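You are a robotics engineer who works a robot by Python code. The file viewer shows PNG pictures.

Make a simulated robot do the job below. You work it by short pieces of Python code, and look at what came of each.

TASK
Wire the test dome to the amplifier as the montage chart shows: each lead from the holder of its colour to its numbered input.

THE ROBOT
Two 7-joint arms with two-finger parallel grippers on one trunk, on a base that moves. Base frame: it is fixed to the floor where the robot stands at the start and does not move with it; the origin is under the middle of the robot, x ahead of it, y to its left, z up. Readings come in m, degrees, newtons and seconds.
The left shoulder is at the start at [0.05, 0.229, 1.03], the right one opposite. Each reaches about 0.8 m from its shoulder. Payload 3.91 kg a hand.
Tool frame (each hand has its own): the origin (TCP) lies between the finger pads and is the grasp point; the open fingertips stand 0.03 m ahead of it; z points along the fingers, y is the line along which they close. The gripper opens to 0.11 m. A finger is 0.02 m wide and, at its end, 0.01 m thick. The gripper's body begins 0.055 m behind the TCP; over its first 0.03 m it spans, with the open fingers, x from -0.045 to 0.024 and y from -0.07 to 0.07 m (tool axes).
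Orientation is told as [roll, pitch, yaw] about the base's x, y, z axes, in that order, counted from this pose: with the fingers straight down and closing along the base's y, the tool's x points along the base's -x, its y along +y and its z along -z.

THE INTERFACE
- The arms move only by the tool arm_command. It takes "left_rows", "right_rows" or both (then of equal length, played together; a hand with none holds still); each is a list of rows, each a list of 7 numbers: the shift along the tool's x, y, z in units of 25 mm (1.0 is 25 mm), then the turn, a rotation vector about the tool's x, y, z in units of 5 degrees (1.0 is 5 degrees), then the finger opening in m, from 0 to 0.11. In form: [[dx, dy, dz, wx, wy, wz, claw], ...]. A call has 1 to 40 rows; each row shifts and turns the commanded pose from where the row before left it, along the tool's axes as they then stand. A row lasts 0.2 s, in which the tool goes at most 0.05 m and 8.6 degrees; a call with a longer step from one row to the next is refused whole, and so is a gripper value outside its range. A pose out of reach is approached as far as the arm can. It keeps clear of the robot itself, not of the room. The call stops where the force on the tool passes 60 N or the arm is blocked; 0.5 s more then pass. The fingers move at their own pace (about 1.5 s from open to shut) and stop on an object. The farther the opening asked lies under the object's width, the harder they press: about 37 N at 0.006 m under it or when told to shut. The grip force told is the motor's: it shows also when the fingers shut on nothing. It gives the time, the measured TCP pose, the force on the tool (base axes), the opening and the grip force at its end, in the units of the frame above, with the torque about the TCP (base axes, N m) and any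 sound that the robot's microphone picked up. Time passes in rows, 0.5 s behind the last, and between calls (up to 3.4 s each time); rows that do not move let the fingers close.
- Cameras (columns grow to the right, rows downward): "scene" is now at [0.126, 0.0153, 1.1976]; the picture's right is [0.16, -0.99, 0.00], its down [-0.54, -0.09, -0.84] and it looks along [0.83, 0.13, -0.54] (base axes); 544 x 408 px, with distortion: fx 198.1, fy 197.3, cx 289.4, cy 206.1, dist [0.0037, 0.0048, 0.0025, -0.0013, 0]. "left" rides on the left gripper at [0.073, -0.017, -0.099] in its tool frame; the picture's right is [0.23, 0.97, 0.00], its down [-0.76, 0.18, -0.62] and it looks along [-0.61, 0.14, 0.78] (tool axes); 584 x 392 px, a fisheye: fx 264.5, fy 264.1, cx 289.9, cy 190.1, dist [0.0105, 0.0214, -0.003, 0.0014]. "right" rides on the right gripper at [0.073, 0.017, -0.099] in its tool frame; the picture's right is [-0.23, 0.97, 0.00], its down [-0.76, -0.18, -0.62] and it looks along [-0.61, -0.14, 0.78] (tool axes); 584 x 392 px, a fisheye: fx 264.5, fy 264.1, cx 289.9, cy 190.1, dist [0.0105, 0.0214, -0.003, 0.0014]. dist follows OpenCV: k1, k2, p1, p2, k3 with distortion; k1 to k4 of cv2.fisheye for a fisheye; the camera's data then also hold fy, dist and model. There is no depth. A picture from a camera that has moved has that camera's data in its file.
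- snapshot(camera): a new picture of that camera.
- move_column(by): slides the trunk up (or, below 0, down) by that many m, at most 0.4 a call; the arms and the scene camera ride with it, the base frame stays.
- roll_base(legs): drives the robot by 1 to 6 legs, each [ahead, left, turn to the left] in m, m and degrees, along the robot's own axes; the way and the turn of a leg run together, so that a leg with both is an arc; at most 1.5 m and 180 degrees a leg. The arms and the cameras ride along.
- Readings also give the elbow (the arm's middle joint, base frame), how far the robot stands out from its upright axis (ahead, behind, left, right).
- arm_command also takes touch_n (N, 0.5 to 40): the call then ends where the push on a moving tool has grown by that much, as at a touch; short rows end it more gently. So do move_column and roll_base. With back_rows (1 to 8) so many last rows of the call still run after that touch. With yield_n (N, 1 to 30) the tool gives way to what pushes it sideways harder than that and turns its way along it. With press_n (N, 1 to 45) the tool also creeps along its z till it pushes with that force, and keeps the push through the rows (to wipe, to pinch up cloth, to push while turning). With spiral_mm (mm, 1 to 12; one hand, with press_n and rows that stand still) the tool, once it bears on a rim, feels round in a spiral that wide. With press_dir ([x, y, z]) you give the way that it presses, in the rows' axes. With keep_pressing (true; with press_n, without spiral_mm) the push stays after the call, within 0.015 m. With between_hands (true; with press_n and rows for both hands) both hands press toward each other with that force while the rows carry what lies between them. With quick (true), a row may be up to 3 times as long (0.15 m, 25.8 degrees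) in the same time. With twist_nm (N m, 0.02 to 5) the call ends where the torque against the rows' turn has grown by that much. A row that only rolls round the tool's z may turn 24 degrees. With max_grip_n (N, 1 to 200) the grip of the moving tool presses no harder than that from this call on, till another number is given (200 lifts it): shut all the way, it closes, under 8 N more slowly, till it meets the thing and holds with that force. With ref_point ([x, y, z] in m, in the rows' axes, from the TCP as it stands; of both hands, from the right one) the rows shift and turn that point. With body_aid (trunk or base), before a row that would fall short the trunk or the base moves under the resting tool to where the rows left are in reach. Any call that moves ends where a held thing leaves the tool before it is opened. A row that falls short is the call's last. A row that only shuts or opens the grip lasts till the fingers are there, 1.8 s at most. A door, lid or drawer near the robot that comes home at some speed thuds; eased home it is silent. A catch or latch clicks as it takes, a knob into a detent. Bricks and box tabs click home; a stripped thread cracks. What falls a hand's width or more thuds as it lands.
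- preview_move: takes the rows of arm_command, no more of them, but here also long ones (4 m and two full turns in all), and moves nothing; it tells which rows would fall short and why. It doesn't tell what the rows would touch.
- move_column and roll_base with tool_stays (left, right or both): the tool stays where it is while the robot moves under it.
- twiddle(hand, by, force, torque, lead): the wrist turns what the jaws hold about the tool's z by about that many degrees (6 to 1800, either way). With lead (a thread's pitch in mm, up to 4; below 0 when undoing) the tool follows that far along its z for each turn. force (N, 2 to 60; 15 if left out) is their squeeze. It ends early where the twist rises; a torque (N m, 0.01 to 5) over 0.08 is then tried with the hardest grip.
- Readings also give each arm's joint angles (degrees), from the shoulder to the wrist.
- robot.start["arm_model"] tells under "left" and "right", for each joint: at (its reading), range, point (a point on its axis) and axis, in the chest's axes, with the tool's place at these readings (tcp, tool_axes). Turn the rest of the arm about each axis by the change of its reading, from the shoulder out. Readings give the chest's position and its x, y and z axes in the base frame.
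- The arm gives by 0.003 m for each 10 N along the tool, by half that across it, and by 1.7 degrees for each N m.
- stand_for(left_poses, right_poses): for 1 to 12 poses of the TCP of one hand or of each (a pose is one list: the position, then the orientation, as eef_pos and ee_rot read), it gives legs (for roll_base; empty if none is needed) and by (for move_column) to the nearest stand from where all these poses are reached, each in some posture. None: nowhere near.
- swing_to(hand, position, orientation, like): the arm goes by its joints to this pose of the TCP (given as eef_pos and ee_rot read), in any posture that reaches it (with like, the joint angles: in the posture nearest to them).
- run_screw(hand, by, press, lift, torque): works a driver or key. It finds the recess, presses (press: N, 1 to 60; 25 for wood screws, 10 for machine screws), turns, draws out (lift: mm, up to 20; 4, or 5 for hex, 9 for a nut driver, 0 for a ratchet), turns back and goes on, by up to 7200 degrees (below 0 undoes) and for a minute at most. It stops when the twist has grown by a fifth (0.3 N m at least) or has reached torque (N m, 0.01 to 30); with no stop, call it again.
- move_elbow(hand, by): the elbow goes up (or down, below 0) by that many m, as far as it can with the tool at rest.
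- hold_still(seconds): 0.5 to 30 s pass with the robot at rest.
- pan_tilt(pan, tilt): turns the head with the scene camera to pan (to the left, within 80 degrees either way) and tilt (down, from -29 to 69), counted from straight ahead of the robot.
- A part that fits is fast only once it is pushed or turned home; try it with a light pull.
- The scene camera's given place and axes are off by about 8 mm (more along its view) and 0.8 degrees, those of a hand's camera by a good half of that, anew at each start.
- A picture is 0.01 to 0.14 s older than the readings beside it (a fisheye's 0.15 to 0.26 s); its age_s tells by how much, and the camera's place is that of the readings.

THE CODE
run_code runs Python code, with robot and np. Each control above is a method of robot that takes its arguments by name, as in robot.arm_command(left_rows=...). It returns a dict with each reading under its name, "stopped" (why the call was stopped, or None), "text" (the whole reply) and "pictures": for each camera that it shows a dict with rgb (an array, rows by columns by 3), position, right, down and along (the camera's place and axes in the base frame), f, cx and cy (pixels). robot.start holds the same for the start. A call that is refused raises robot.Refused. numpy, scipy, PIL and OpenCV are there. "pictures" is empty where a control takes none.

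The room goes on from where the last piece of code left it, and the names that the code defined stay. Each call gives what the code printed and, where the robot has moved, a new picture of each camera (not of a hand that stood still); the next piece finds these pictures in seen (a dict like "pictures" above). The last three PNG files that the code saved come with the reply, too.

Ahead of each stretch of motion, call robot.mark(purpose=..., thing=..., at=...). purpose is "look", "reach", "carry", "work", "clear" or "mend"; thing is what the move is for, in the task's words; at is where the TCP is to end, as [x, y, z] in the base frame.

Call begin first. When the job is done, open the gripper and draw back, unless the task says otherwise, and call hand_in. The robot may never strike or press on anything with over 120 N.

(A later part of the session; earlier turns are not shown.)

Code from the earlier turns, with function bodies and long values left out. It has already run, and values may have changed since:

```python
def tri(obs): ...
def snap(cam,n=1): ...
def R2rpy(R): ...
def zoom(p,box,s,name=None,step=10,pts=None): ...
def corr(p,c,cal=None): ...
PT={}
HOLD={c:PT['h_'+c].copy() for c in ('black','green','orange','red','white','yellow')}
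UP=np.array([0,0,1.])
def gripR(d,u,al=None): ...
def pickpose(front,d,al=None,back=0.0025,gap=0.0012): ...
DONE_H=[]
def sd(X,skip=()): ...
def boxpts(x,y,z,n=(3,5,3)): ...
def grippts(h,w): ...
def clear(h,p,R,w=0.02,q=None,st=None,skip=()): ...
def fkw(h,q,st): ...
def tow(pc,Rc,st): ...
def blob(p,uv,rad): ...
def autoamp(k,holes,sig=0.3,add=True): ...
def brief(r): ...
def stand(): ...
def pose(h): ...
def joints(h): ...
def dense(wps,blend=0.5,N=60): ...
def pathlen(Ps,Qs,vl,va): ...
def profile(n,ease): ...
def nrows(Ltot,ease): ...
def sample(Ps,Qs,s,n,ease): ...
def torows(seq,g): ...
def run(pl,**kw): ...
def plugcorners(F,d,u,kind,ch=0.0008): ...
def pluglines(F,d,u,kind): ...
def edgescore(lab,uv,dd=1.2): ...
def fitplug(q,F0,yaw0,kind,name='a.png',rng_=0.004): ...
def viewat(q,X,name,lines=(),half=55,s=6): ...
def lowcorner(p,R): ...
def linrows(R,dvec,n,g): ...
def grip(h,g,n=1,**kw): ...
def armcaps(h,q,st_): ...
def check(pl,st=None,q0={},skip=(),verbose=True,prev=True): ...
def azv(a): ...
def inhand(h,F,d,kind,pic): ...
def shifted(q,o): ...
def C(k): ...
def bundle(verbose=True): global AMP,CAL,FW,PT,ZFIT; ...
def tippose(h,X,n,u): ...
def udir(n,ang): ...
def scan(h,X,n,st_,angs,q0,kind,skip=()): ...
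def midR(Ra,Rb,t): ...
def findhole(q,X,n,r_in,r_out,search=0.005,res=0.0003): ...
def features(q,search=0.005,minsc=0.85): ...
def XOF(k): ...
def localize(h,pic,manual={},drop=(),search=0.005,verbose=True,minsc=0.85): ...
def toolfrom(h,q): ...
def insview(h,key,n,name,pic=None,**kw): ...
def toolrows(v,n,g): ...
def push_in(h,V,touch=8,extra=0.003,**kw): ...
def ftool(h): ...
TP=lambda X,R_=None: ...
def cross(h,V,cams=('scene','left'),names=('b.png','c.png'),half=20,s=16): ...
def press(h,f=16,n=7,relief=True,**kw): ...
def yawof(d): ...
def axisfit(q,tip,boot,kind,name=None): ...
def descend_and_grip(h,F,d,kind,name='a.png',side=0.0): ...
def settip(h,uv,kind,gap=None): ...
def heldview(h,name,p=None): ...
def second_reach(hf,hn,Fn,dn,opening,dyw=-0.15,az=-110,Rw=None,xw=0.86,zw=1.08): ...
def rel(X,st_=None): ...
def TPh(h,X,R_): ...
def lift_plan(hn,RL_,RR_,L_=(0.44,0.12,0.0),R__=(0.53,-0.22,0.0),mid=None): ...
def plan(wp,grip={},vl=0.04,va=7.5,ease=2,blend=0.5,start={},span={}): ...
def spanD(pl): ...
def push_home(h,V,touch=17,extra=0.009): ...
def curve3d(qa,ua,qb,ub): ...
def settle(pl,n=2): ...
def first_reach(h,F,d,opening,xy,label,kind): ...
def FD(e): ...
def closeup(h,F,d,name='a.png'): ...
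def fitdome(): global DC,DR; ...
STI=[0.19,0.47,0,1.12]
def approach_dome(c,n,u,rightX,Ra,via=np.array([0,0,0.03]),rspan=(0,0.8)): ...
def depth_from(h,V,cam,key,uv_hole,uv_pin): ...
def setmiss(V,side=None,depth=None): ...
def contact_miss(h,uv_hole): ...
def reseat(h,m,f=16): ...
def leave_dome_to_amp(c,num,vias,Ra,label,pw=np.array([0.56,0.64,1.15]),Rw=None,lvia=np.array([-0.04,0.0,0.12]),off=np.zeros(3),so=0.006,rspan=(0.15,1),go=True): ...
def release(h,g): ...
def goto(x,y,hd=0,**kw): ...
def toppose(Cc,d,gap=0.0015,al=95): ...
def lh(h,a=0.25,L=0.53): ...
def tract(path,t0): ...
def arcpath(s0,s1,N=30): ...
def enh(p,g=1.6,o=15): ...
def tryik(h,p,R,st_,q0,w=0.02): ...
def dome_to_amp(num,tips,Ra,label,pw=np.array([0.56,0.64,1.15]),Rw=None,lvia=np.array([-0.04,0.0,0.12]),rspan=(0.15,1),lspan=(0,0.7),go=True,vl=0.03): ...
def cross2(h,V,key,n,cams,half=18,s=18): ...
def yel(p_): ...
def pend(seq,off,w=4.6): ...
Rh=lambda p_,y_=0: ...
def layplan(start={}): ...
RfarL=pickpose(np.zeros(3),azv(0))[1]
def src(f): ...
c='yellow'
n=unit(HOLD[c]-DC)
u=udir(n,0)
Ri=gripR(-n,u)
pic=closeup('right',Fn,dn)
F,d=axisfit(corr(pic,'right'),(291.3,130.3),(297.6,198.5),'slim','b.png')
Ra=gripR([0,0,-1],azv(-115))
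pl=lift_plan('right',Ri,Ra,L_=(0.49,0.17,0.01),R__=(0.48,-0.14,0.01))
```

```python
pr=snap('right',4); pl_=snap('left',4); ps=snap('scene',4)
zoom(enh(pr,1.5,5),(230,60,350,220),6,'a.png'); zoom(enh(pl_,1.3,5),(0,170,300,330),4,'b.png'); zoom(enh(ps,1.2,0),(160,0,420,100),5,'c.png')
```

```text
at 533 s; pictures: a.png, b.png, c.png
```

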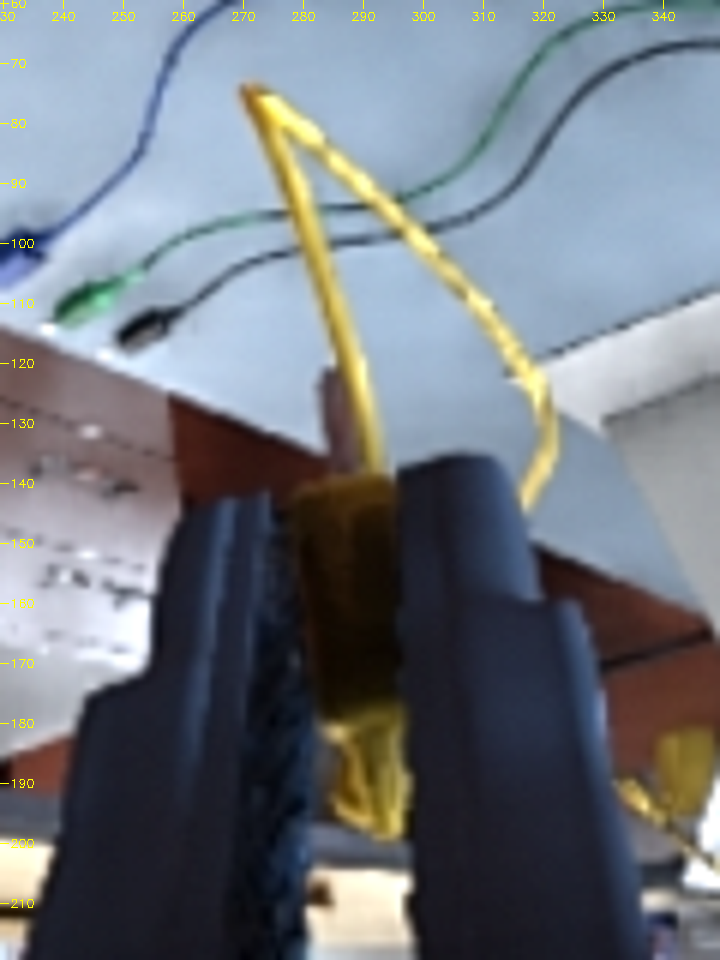

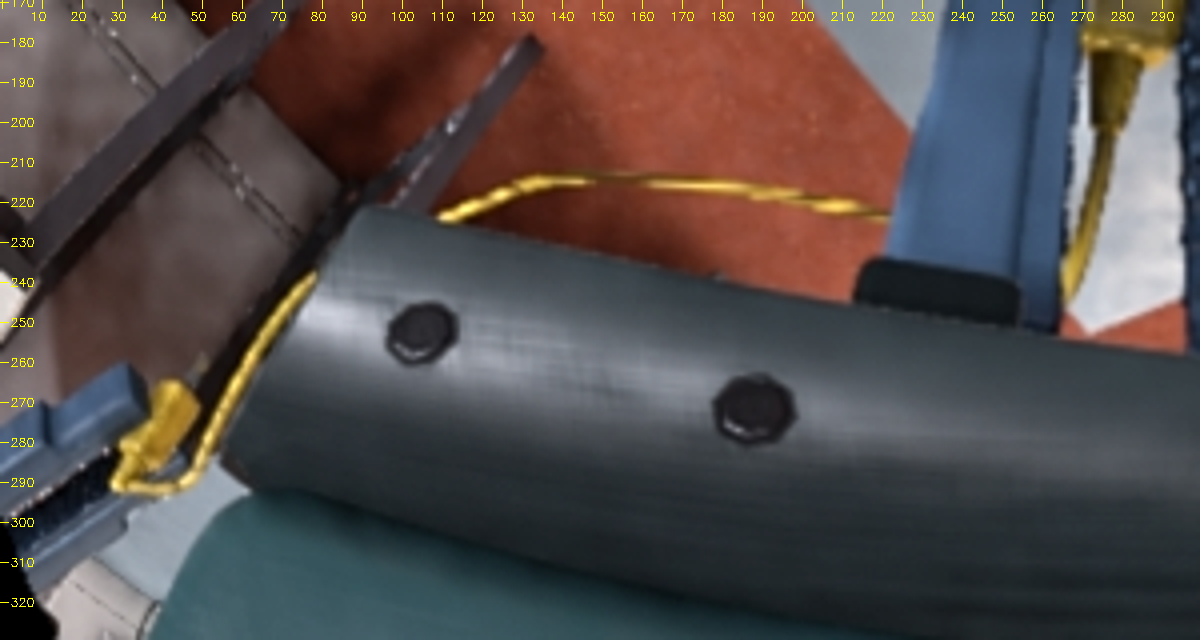

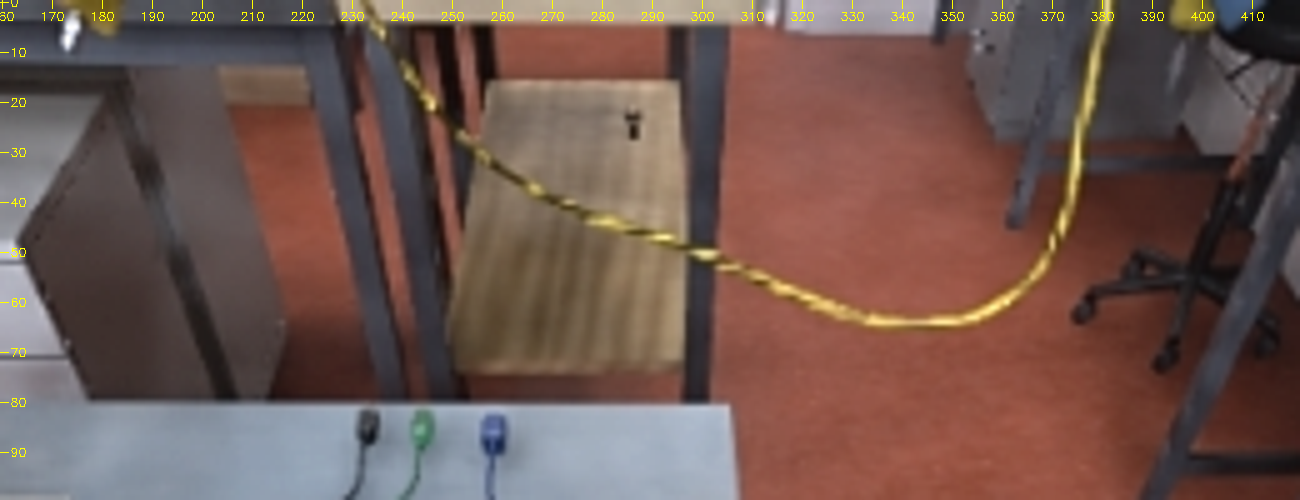

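```python
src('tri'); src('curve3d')
qs=corr(ps,'scene'); qr=corr(pr,'right'); ql=corr(pl_,'left')
print(tri([(qs,(350,64)),(qr,(272,75))]) if True else '')
```

```text
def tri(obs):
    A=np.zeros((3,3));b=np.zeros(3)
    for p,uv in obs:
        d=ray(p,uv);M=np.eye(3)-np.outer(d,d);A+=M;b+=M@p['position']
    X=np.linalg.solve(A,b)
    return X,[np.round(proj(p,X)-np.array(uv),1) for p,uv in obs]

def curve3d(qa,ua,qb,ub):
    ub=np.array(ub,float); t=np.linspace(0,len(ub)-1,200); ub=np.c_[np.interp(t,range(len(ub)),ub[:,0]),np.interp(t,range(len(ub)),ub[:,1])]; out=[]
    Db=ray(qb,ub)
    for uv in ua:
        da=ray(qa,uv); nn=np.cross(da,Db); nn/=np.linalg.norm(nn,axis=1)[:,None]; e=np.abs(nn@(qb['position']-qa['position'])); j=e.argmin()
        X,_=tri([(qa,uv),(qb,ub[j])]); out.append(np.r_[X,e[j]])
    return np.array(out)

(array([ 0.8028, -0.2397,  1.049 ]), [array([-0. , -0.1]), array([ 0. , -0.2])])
at 533 s; pictures: none, as the robot has not moved
```

```python
robot.mark(purpose="carry",thing="yellow lead to the dome and amplifier",at=[0.69,0.63,1.17])
r=goto(*STI[:3])
ps=snap('scene',4); zoom(enh(ps,1.2,0),(150,0,400,240),4,'a.png')
```

```text
t=538.6 stopped=None base=[0.1904, 0.4595, 0.1] chest=[0.1882, 0.4568, 1.1201]
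 left pos=[0.6898, 0.6174, 1.1677] rot=[0.1, 4.9, -40.6] F=[-0.4, -0.5, -0.6] M=[-0.02, -0.01, -0.02] w=0.0136 g=36.8 q=[125, 24, -104, 69, 120, -108, 3]
 right pos=[0.6606, 0.2968, 1.1672] rot=[0.0, -40.2, 64.4] F=[0.5, -0.5, 0.0] M=[0.02, -0.03, 0.01] w=0.0109 g=37.4 q=[112, 56, -82, 102, 117, -73, -13]
at 539 s; pictures: scene, right, left, a.png
```

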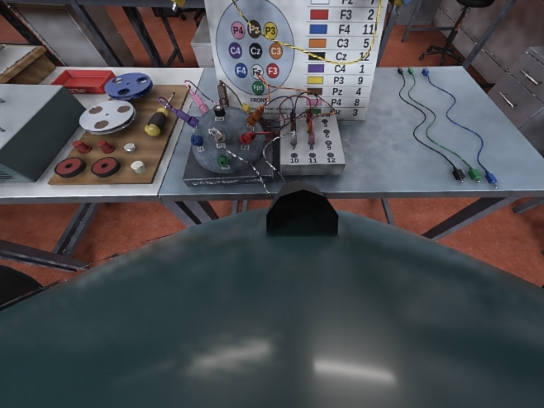

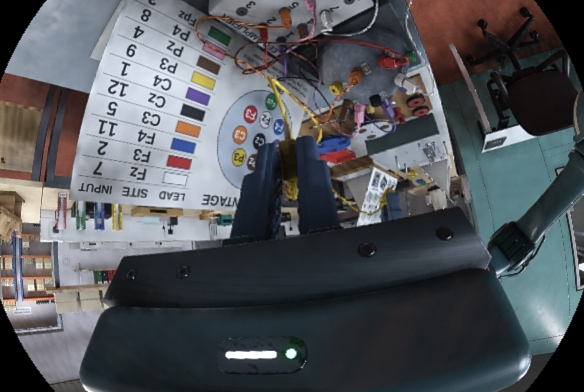

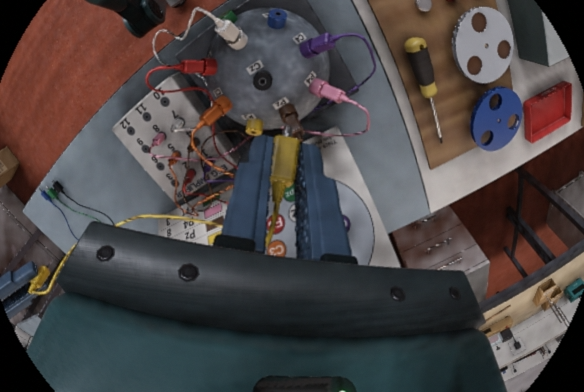

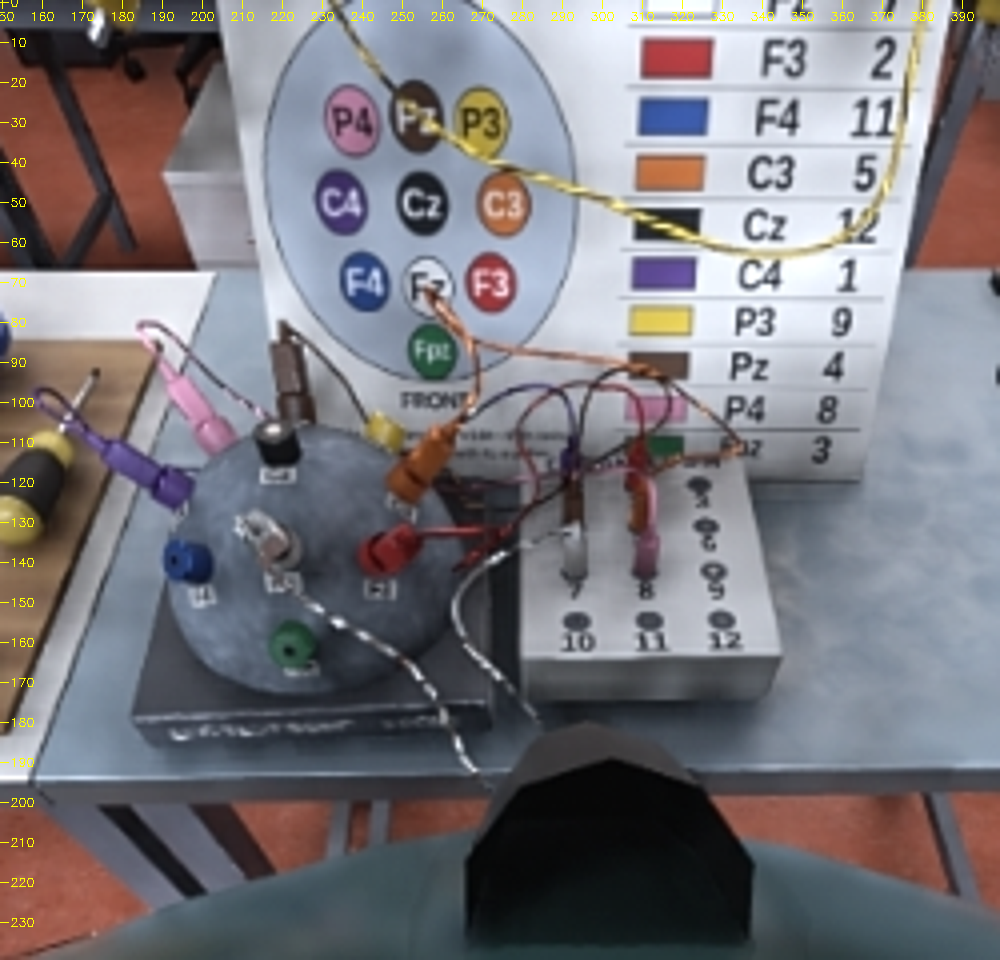

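```python
pl_=snap('left',4); pr=snap('right',4)
ql,_,_=localize('left',pl_); qr,_,_=localize('right',pr); qs,_,_=localize('scene',ps)
zoom(enh(pl_,1.5,5),(150,70,330,230),6,'a.png'); zoom(enh(pr,1.5,5),(180,0,380,140),6,'b.png')
```

```text
left off mm [0.3 0.3 0.1] [ 0.01 -0.02  0.01] {6: [0.0, 0.0], 9: [-0.4, -0.1], 10: [0.0, -0.1], 11: [0.0, 0.0], 12: [0.1, 0.0], 'h_yellow': [0.4, 0.0], 'h_blue': [-0.1, 0.1]}
right off mm [ 0.1 -1.5 -0.3] [-0.13  0.05 -0.1 ] {3: [-0.3, -0.3], 'h_green': [0.1, 0.2], 'h_yellow': [-0.0, -0.0]}
scene off mm [ 0.2  0.  -0.3] [-0.01  0.02 -0.01] {3: [0.0, 0.0], 6: [0.0, 0.1], 10: [-0.0, -0.1], 11: [-0.1, -0.0], 12: [-0.0, -0.0], 'h_green': [-0.2, -0.1], 'h_blue': [0.3, 0.2]}
at 539 s; pictures: a.png, b.png
```

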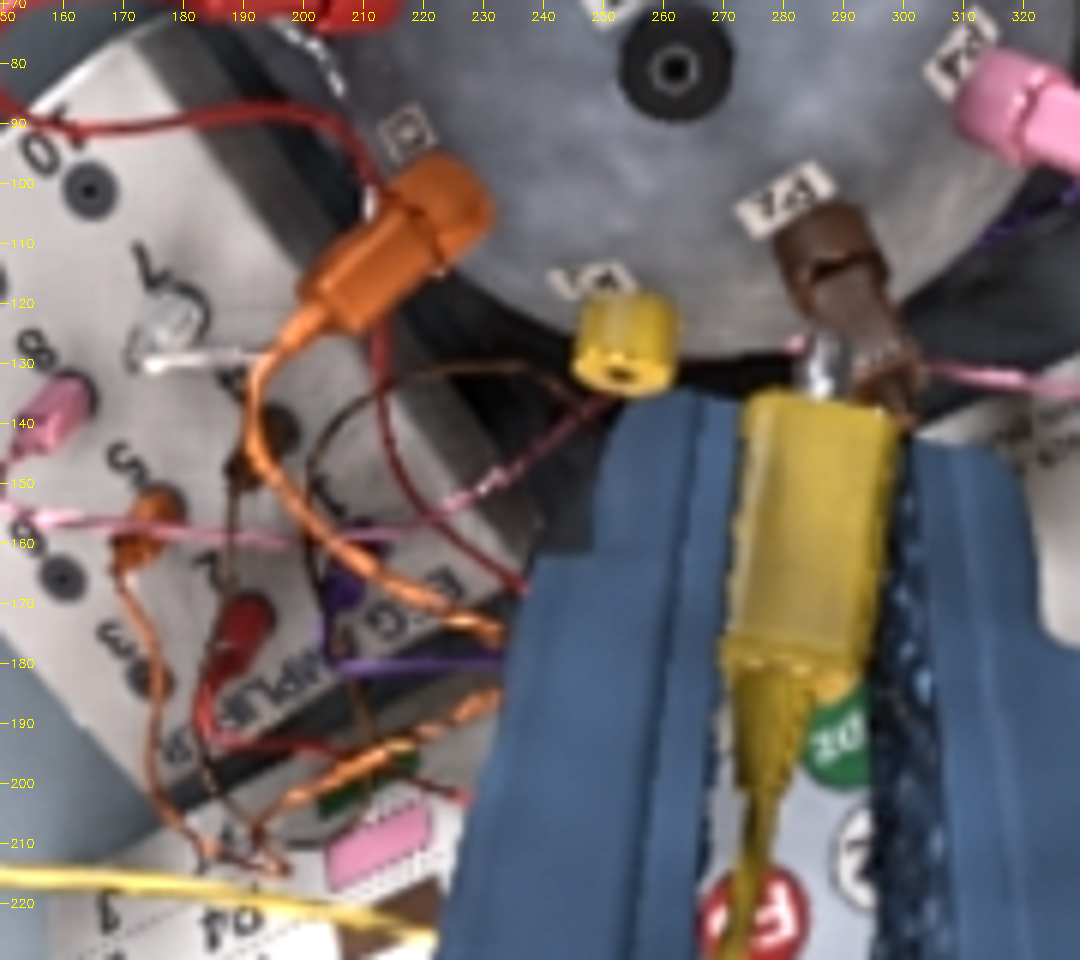

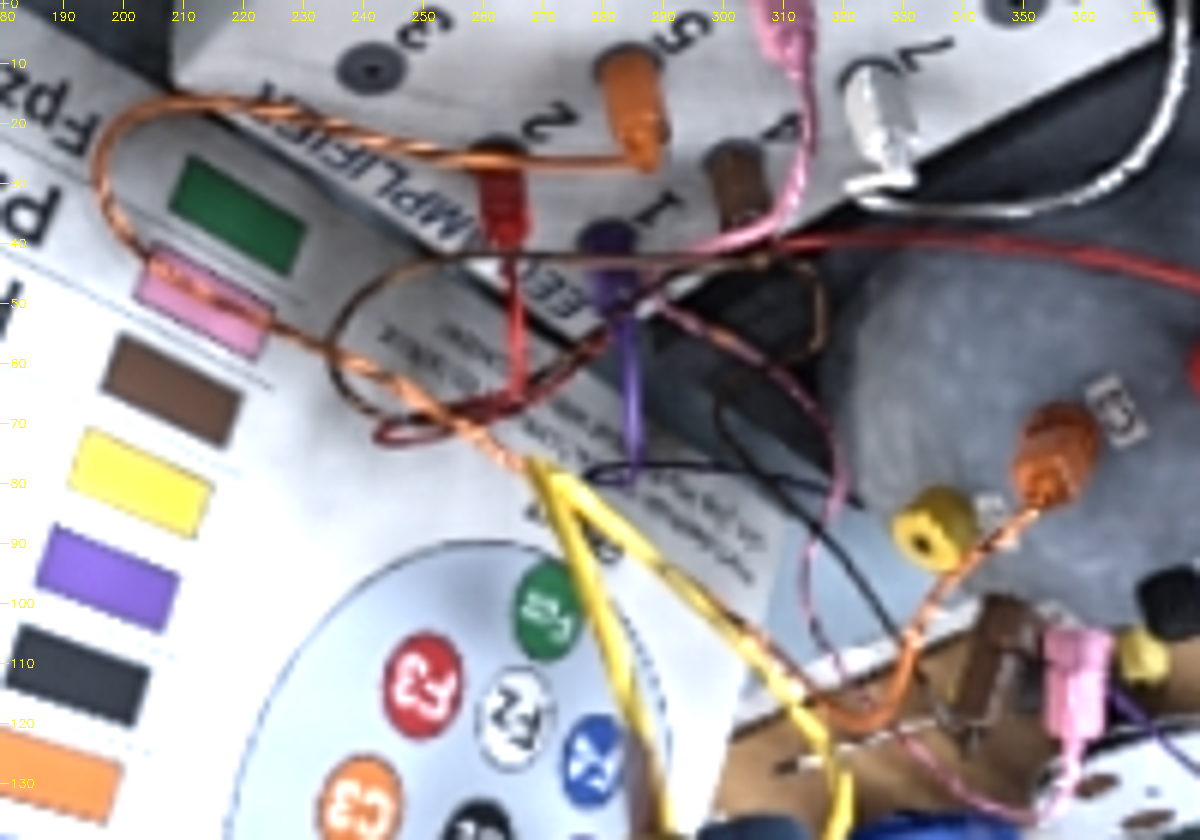

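```python
uo=[(353,84),(340,94),(331,108),(328,118),(321,120),(308,109),(290,95),(265,75),(250,66),(225,54),(203,43),(196,25),(210,16),(240,22),(265,26),(287,26)]
us=[(262,107),(268,98),(268,88),(262,77),(257,72),(262,80),(268,85),(290,88),(310,92),(322,99),(335,112),(322,114),(309,120)]
Co=curve3d(qr,uo,qs,us); print(Co.round(3))
p_,R_=tippose('left',HOLD[c]-n*0.01,n,u); print('TCP',p_,'tip of fingers',p_+R_[:,2]*0.03)
for a in (-25,-15,0,15):
    uu=udir(n,a); p_,R_=tippose('left',HOLD[c]-n*0.01,n,uu)
    loc=(Co[:8,:3]-p_)@R_; print(a); print(loc.round(3).tolist())
```

```text
[[0.671 0.512 0.987 0.   ]
 [0.692 0.504 0.999 0.   ]
 [0.714 0.515 1.009 0.   ]
 [0.727 0.525 1.017 0.   ]
 [0.74  0.529 1.013 0.001]
 [0.756 0.523 0.989 0.   ]
 [0.768 0.495 0.969 0.   ]
 [0.769 0.437 0.96  0.   ]
 [0.775 0.413 0.952 0.   ]
 [0.798 0.389 0.927 0.   ]
 [0.82  0.365 0.9   0.001]
 [0.834 0.36  0.851 0.   ]
 [0.777 0.342 0.897 0.   ]
 [0.751 0.373 0.909 0.   ]
 [0.734 0.404 0.908 0.   ]
 [0.699 0.401 0.937 0.   ]]
TCP [0.7259 0.5533 0.9923] tip of fingers [0.7239 0.555  0.9624]
-25
[[-0.009, -0.073, 0.026], [-0.026, -0.064, 0.01], [-0.028, -0.043, -0.006], [-0.025, -0.03, -0.019], [-0.029, -0.016, -0.019], [-0.043, 0.001, -0.0], [-0.074, 0.002, 0.019], [-0.124, -0.023, 0.035]]
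-15
[[0.001, -0.072, 0.018], [-0.017, -0.064, 0.003], [-0.022, -0.042, -0.011], [-0.022, -0.027, -0.022], [-0.027, -0.014, -0.021], [-0.043, -0.001, -0.0], [-0.074, -0.006, 0.019], [-0.12, -0.039, 0.032]]
0
[[0.015, -0.067, 0.006], [-0.005, -0.06, -0.008], [-0.014, -0.037, -0.018], [-0.017, -0.021, -0.026], [-0.025, -0.009, -0.023], [-0.043, -0.004, -0.0], [-0.072, -0.018, 0.017], [-0.11, -0.061, 0.023]]
15
[[0.027, -0.057, -0.004], [0.006, -0.051, -0.017], [-0.008, -0.03, -0.023], [-0.013, -0.014, -0.029], [-0.024, -0.004, -0.024], [-0.042, -0.006, -0.001], [-0.067, -0.029, 0.013], [-0.096, -0.079, 0.012]]
at 539 s; pictures: none, as the robot has not moved
```

```python
u=udir(n,-15)
wl=[tippose('left',HOLD[c]+n*0.015+np.array([-0.015,0.018,0.075]),n,u),tippose('left',HOLD[c]+n*0.012+np.array([-0.003,0.004,0.018]),n,u),tippose('left',HOLD[c]+n*0.008,n,u)]
pl=plan({'left':wl},vl=0.025)
check(pl,skip=('hyellow',))
robot.mark(purpose="carry",thing="yellow lead's electrode to holder P3",at=wl[-1][0].round(3).tolist())
r=run(settle(pl))
V=insview('left','h_'+c,n,'a.png',minsc=0.75)
```

```text
left rows 10 marg 9 err 0.000 q [101.  14. -97.  56. 111. -98.  -9.] {'fing': (0.035, 'dome', 9), 'body': (0.06, 'hbrown', 9), 'cam': (0.095, 'hbrown', 9), 'arm': (0.112, 'hbrown', 9)}
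arm-arm 0.168 at 7
preview: every row is in reach
t=541.3 stopped=None base=[0.1904, 0.4596, 0.1] chest=[0.188, 0.4572, 1.1204]
 left pos=[0.7391, 0.5523, 1.0049] rot=[-10.4, 4.0, -51.4] F=[-1.2, 1.0, -0.2] M=[-0.04, 0.0, 0.02] w=0.0136 g=37.4 q=[104, 14, -105, 57, 117, -94, -10]
 right pos=[0.6604, 0.2972, 1.1673] rot=[0.0, -40.2, 64.4] F=[0.4, -0.1, -1.3] M=[0.01, -0.01, -0.02] w=0.0109 g=36.9 q=[112, 56, -82, 102, 117, -73, -13]
  >left joints allow a turn about the tool's z of: [160.0, -190.0]
left off mm [1.3 0.2 0.8] [-0.08 -0.   -0.  ] {9: [-0.1, -0.4], 10: [-0.1, 0.1], 11: [-0.1, 0.1], 12: [-0.1, 0.2], 'h_yellow': [0.2, 0.1]}
box (246, 79, 326, 159) s 8
standoff 0.0065 miss side -1.8 depth -0.6 tilt 0.2
at 541 s; pictures: scene, left, a.png
```

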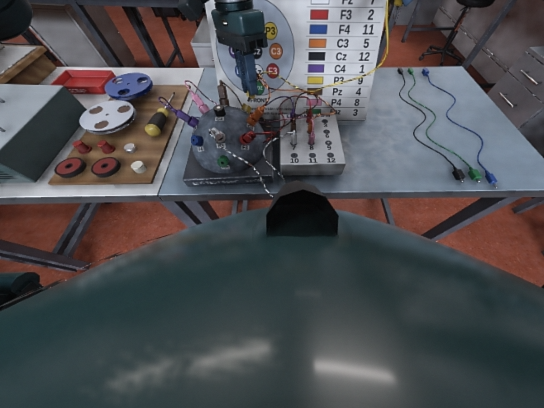

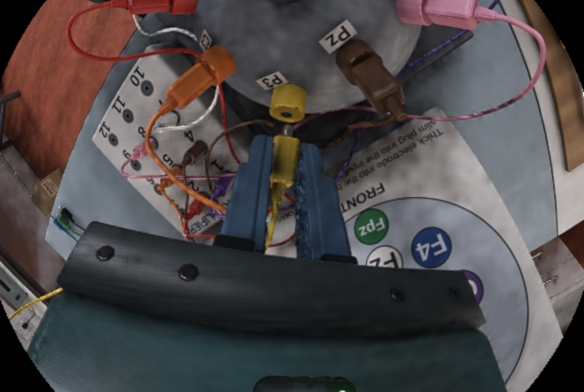

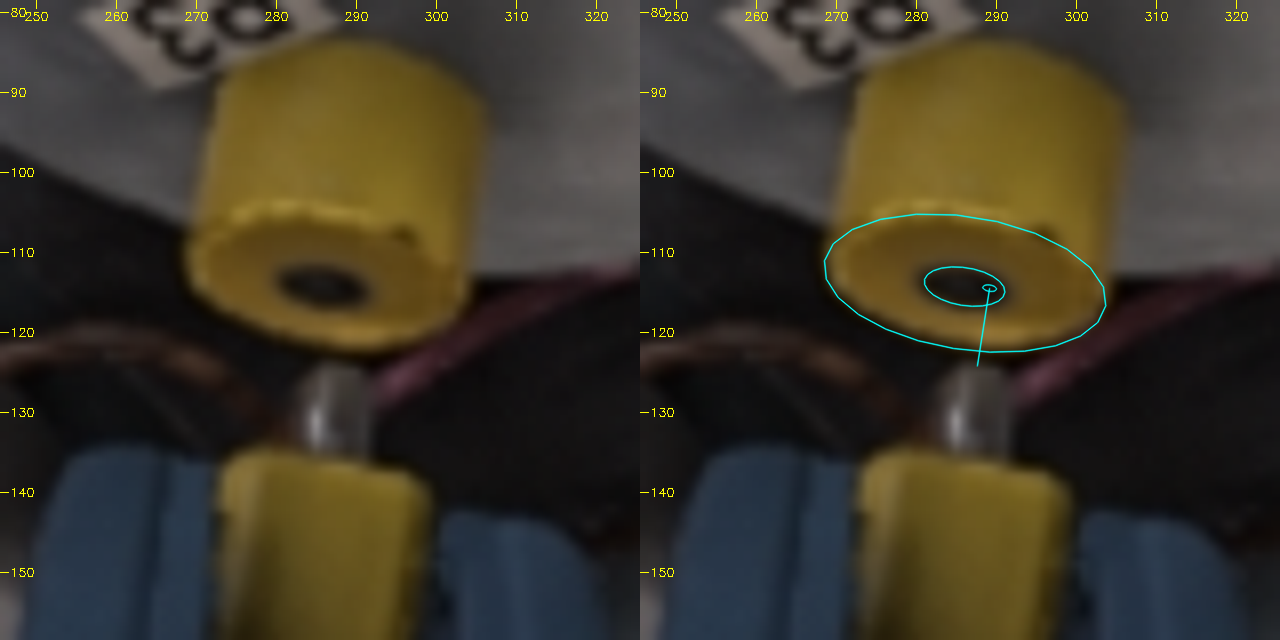

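```python
cross2('left',V,'h_'+c,n,('scene','right'))
```

```text
scene off mm [ 0.3  0.  -0.3] [-0.01  0.01 -0.  ] {3: [0.0, 0.0], 6: [0.0, 0.1], 9: [-0.1, -0.1], 10: [0.0, 0.0], 11: [-0.1, -0.1], 12: [-0.1, -0.0], 'h_green': [-0.2, -0.1], 'h_blue': [0.3, 0.2]}
box (229, 83, 265, 119) s 18
right off mm [ 0.1 -1.4 -0.4] [-0.15  0.04 -0.08] {3: [-0.3, -0.3], 'h_green': [0.1, 0.1]}
box (312, 75, 348, 111) s 18
at 541 s; pictures: b.png, c.png
```

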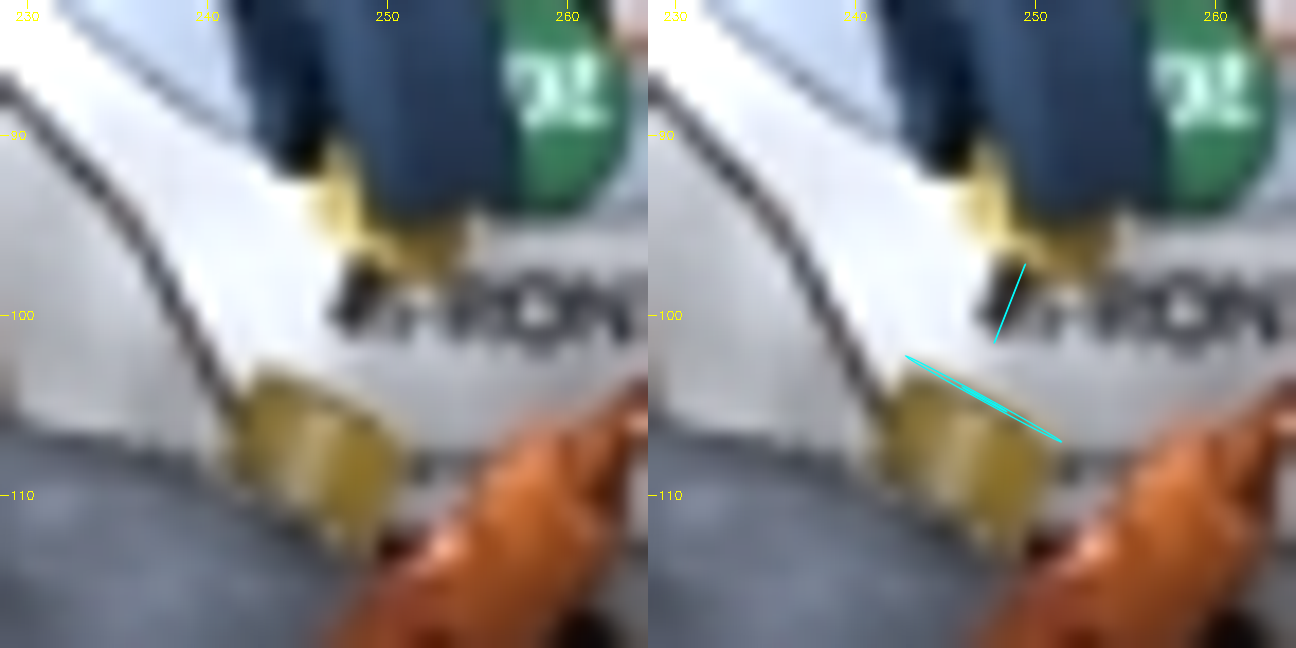

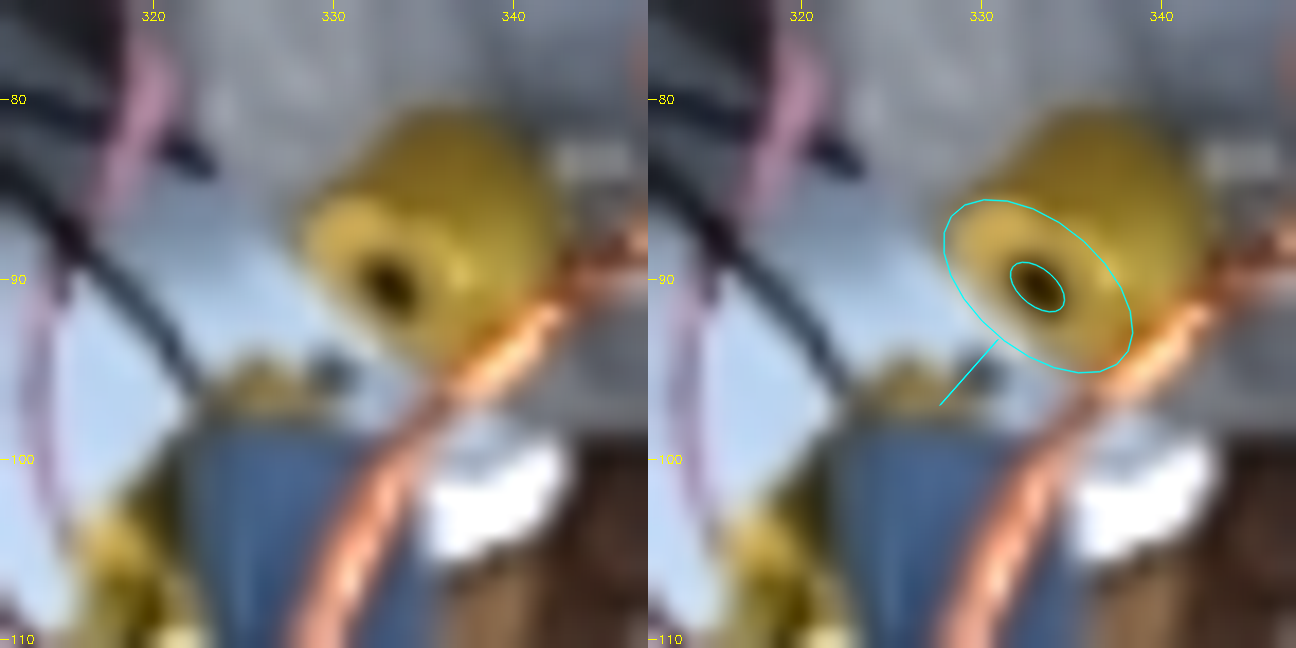

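```python
setmiss(V,depth=-0.3)
robot.mark(purpose="work",thing="push yellow electrode into holder P3",at=tippose('left',HOLD[c]-n*0.01,n,u)[0].round(3).tolist())
r=push_home('left',V,touch=16,extra=0.012)
V2=insview('left','h_'+c,n,'a.png',minsc=0.75,drop=('h_'+c,))
```

```text
t=545.8 stopped=stopped in row 19 (left hand): the force on the tool changed by as much as was asked; the commanded pose now lies on the row's line, as far along as the tool got base=[0.1903, 0.4596, 0.1] chest=[0.1882, 0.457, 1.1203]
 left pos=[0.7281, 0.5571, 0.9918] rot=[-10.3, 3.0, -51.2] F=[3.2, -3.7, -1.2] M=[-0.06, -0.09, -0.01] w=0.0136 g=37.2 q=[104, 18, -104, 64, 116, -92, -8]
 right pos=[0.6606, 0.297, 1.1673] rot=[0.0, -40.2, 64.4] F=[0.2, -0.1, 0.1] M=[-0.02, -0.03, -0.01] w=0.0109 g=36.7 q=[112, 56, -82, 102, 117, -73, -13]
  >left joints allow a turn about the tool's z of: [160.0, -190.0]
  >heard: snap
  >stopped in row 19 (left hand): the force on the tool changed by as much as was asked; the commanded pose now lies on the row's line, as far along as the tool got
force along pin 2.5 side 0.3 depth -4.4
left off mm [ 1.3 -0.5 -0.4] [-0.01 -0.09  0.08] {9: [-0.2, -0.6], 10: [0.1, 0.1], 11: [0.1, 0.2], 12: [0.1, 0.3]}
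box (247, 92, 327, 172) s 8
standoff -0.0105 miss side 1.0 depth 1.3 tilt 1.0
at 546 s; pictures: scene, left, a.png
```

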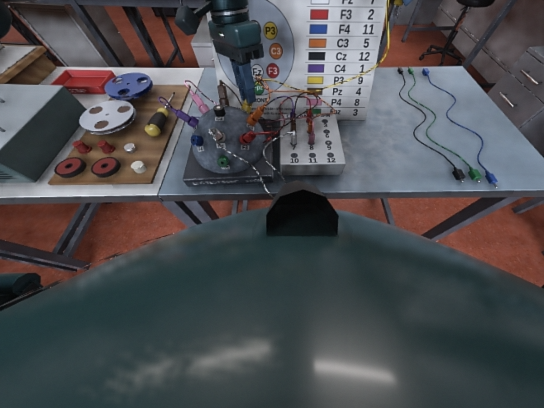

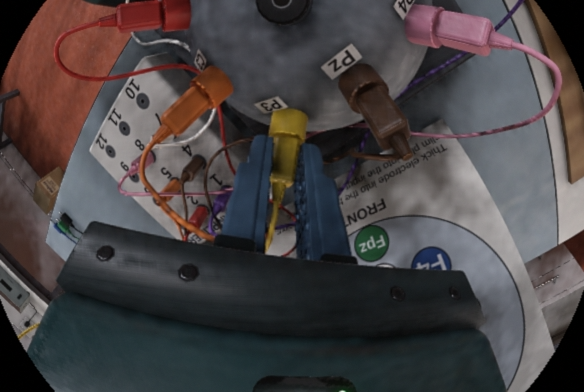

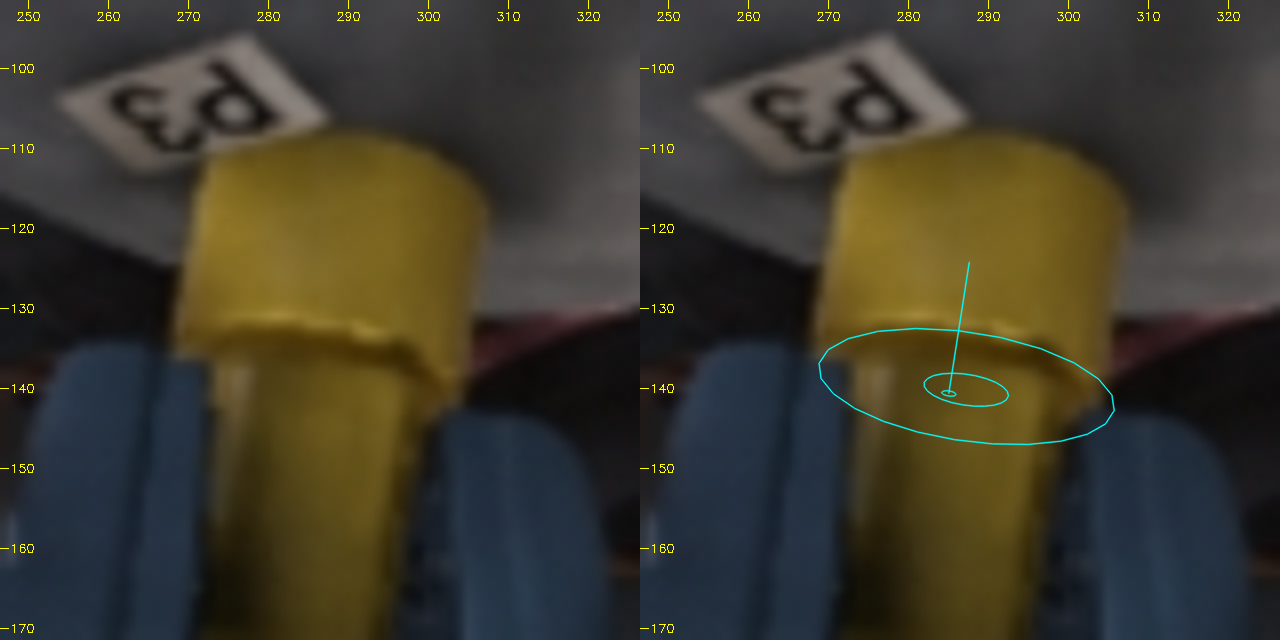

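```python
DONE_H.append('yellow')
print(R2rpy(RfarL))
tips=[(0.675,0.25,1.05),(0.665,0.24,0.965),(0.662,0.33,0.935),tuple(PT[9]+[0,0,0.018]),tuple(PT[9]+[0,0,0.006])]
pl=dome_to_amp(9,tips,Ra,'yellow',go=False,pw=np.array([0.70,0.66,1.14]),Rw=RfarL,lvia=np.array([-0.02,0.03,0.12]),lspan=(0,0.9))
```

```text
[  0.  50. 180.]
left rows 25 marg 15 err 0.000 q [ 114.   53.  -90.  118.   66.  -79. -113.] {'fing': (-0.007, 'hyellow', 0), 'body': (0.051, 'hbrown', 0), 'cam': (0.092, 'hbrown', 0), 'arm': (0.104, 'hbrown', 0)}
right rows 25 marg 29 err 0.000 q [ 65.  52. -65. 114.  84. -61.  -8.] {'fing': (0.023, 'amp', 24), 'body': (0.081, 'amp', 24), 'cam': (0.104, 'table', 24), 'arm': (0.134, 'amp', 24)}
arm-arm 0.178 at 2
preview: every row is in reach
at 546 s; pictures: scene
```

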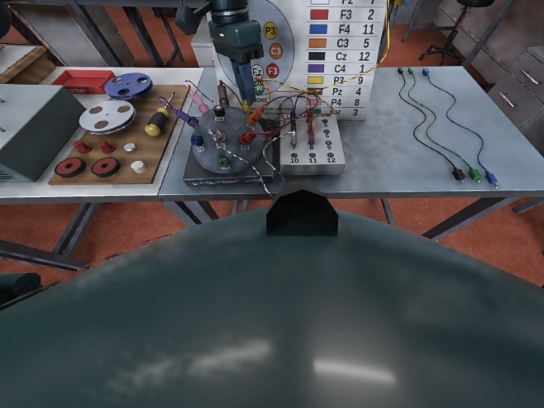

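```python
r=dome_to_amp(9,tips,Ra,'yellow',go=True,pw=np.array([0.70,0.66,1.14]),Rw=RfarL,lvia=np.array([-0.02,0.03,0.12]),lspan=(0,0.9))
V=insview('right',9,UP,'a.png',minsc=0.8)
ps=snap('scene',4); zoom(enh(ps,1.2,0),(150,40,400,220),4,'b.png')
```

```text
t=546.3 stopped=None base=[0.1903, 0.4596, 0.1] chest=[0.1881, 0.4572, 1.1203]
 left pos=[0.7276, 0.5576, 0.9917] rot=[-10.8, 3.9, -51.2] F=[-0.4, 0.8, 0.0] M=[0.04, 0.02, 0.0] w=0.0255 g=0.0 q=[104, 17, -104, 62, 116, -93, -8]
 right pos=[0.6605, 0.2973, 1.1674] rot=[0.0, -40.2, 64.4] F=[0.7, 0.3, 0.4] M=[-0.02, 0.02, 0.0] w=0.0109 g=36.5 q=[112, 56, -82, 102, 117, -73, -13]
  >left joints allow a turn about the tool's z of: [160.0, -190.0]
t=551.8 stopped=None base=[0.1903, 0.4596, 0.1] chest=[0.188, 0.4572, 1.12]
 left pos=[0.7002, 0.6601, 1.1406] rot=[-0.3, 50.3, 179.6] F=[-0.5, -1.6, -0.6] M=[0.0, -0.01, 0.01] w=0.0255 g=0.1 q=[128, 52, -106, 118, 70, -71, -110]
 right pos=[0.6568, 0.3466, 0.9433] rot=[0.0, -40.2, 64.7] F=[-0.5, -1.3, 0.0] M=[-0.02, 0.01, 0.02] w=0.0109 g=36.8 q=[89, 54, -95, 114, 92, -45, -7]
  >left joints allow a turn about the tool's z of: [60.0, -290.0]
  >right joints allow a turn about the tool's z of: [180.0, -160.0]
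right off mm [-0.9 -1.1 -0.8] [-0.05  0.05 -0.01] {3: [-0.2, -0.0], 9: [0.2, -0.0], 10: [0.0, -0.0], 11: [0.2, 0.1], 12: [-0.2, -0.1]}
box (245, 78, 325, 158) s 8
standoff 0.0028 miss side 1.6 depth -0.4 tilt 0.1
at 552 s; pictures: scene, right, left, a.png, b.png
```

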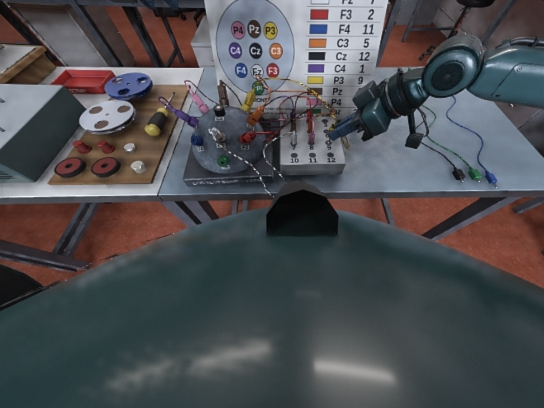

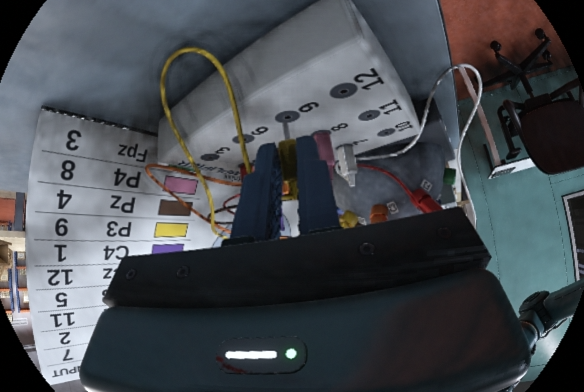

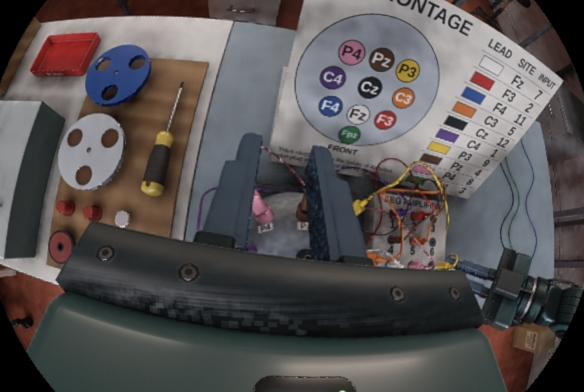

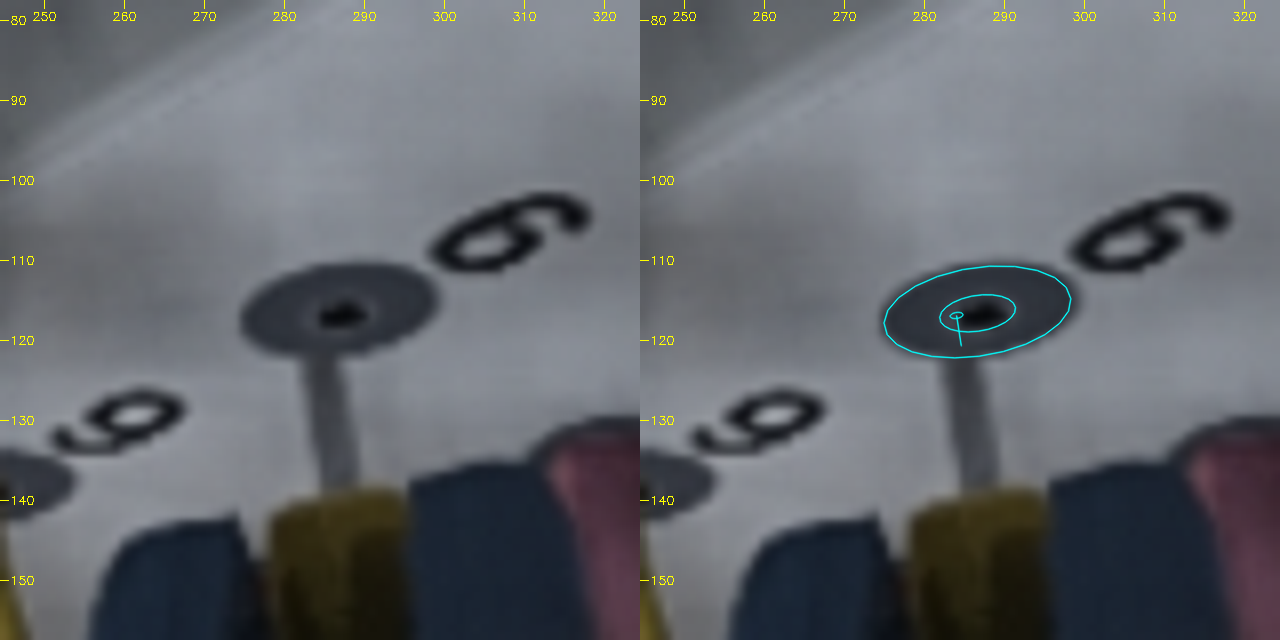

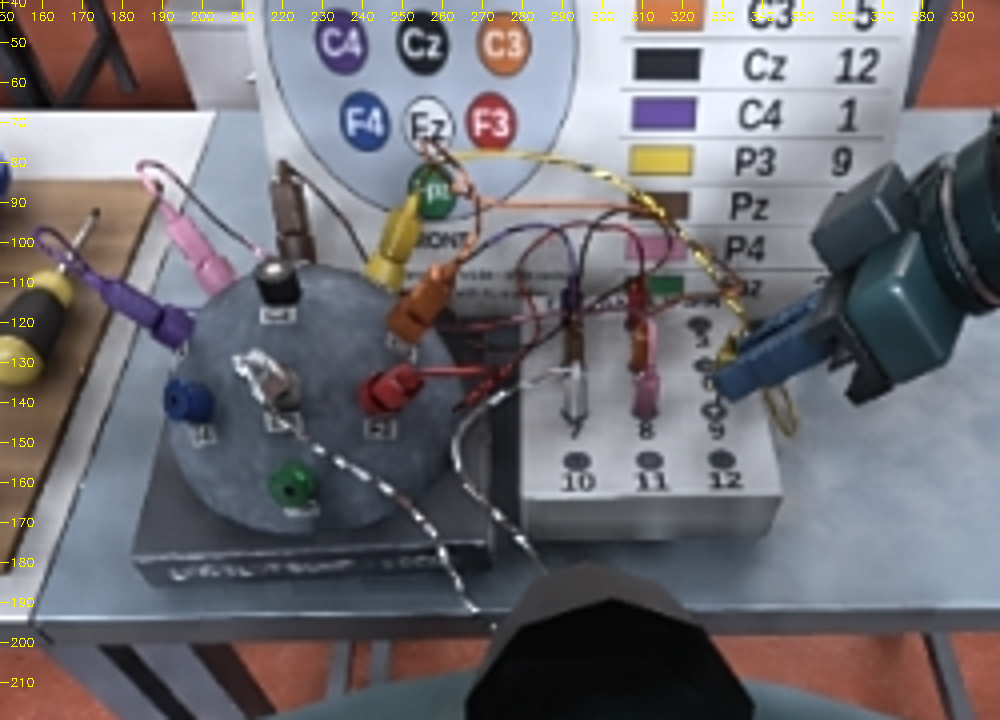

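```python
cross2('right',V,9,UP,('scene',))
```

```text
scene off mm [ 0.2  0.1 -0.3] [-0.01  0.02 -0.01] {3: [0.0, 0.1], 10: [0.0, -0.0], 11: [-0.1, -0.0], 12: [-0.0, 0.0], 'h_green': [-0.3, -0.1], 'h_blue': [0.4, 0.2]}
box (310, 123, 346, 159) s 18
at 552 s; pictures: b.png
```

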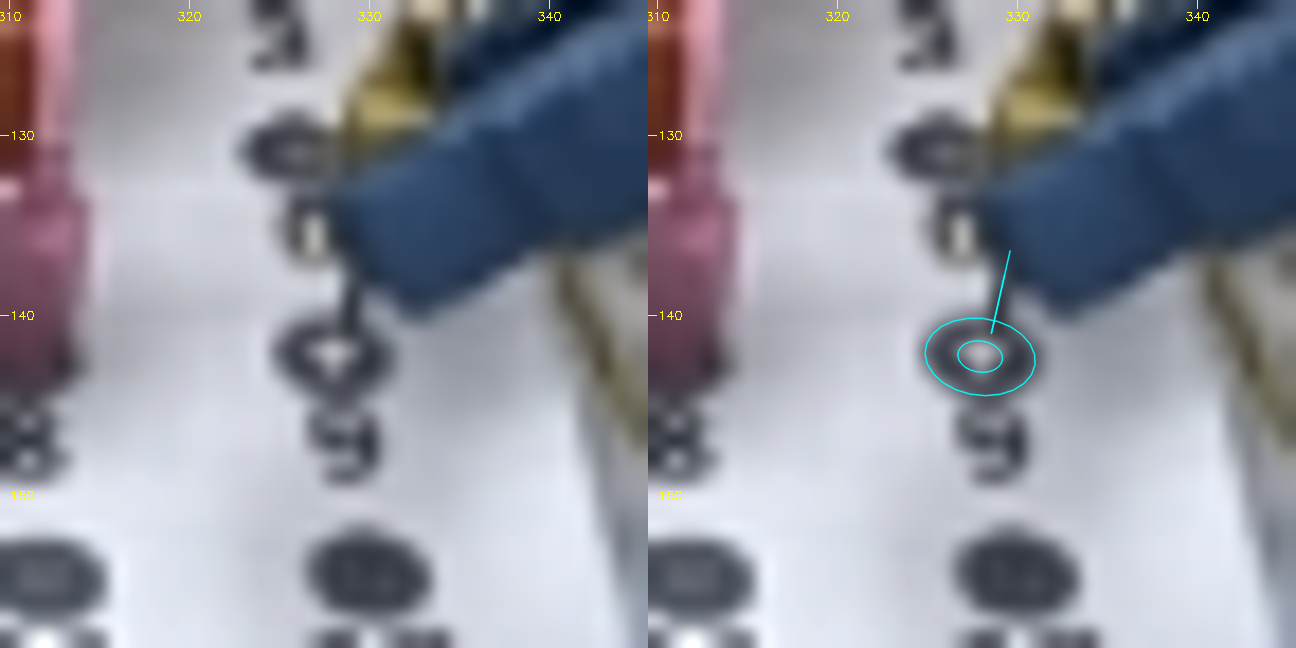

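```python
setmiss(V,side=1.7,depth=-0.4)
robot.mark(purpose="work",thing="push yellow plug into input 9",at=TPh('right',PT[9]-[0,0,0.014],Ra)[0].round(3).tolist())
r=push_home('right',V,touch=16,extra=0.012)
V2=insview('right',9,UP,'a.png',minsc=0.8,drop=(9,))
```

```text
t=556.5 stopped=stopped in row 21 (right hand): the force on the tool changed by as much as was asked; the commanded pose now lies on the row's line, as far along as the tool got base=[0.1903, 0.4596, 0.1] chest=[0.1886, 0.4568, 1.1246]
 left pos=[0.6998, 0.6601, 1.1409] rot=[-0.3, 50.3, 179.6] F=[-0.1, 0.2, 1.1] M=[-0.02, 0.0, 0.02] w=0.0255 g=0.1 q=[127, 52, -106, 118, 69, -71, -109]
 right pos=[0.6552, 0.3488, 0.9269] rot=[0.2, -40.2, 64.8] F=[-1.9, -0.1, 2.7] M=[0.01, 0.01, -0.01] w=0.0109 g=37.0 q=[87, 54, -96, 113, 90, -43, -8]
  >right joints allow a turn about the tool's z of: [180.0, -160.0]
  >heard: snap
  >stopped in row 21 (right hand): the force on the tool changed by as much as was asked; the commanded pose now lies on the row's line, as far along as the tool got
force along pin 2.7 side 1.7 depth 0.9
right off mm [-1.2 -1.6 -1.8] [-0.11  0.05  0.01] {3: [-0.1, 0.0], 6: [-0.1, -0.0], 10: [0.1, -0.0], 11: [0.0, -0.0], 12: [0.1, -0.1]}
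box (245, 90, 325, 170) s 8
standoff -0.0141 miss side -0.4 depth 0.1 tilt 0.2
at 556 s; pictures: scene, right, a.png
```

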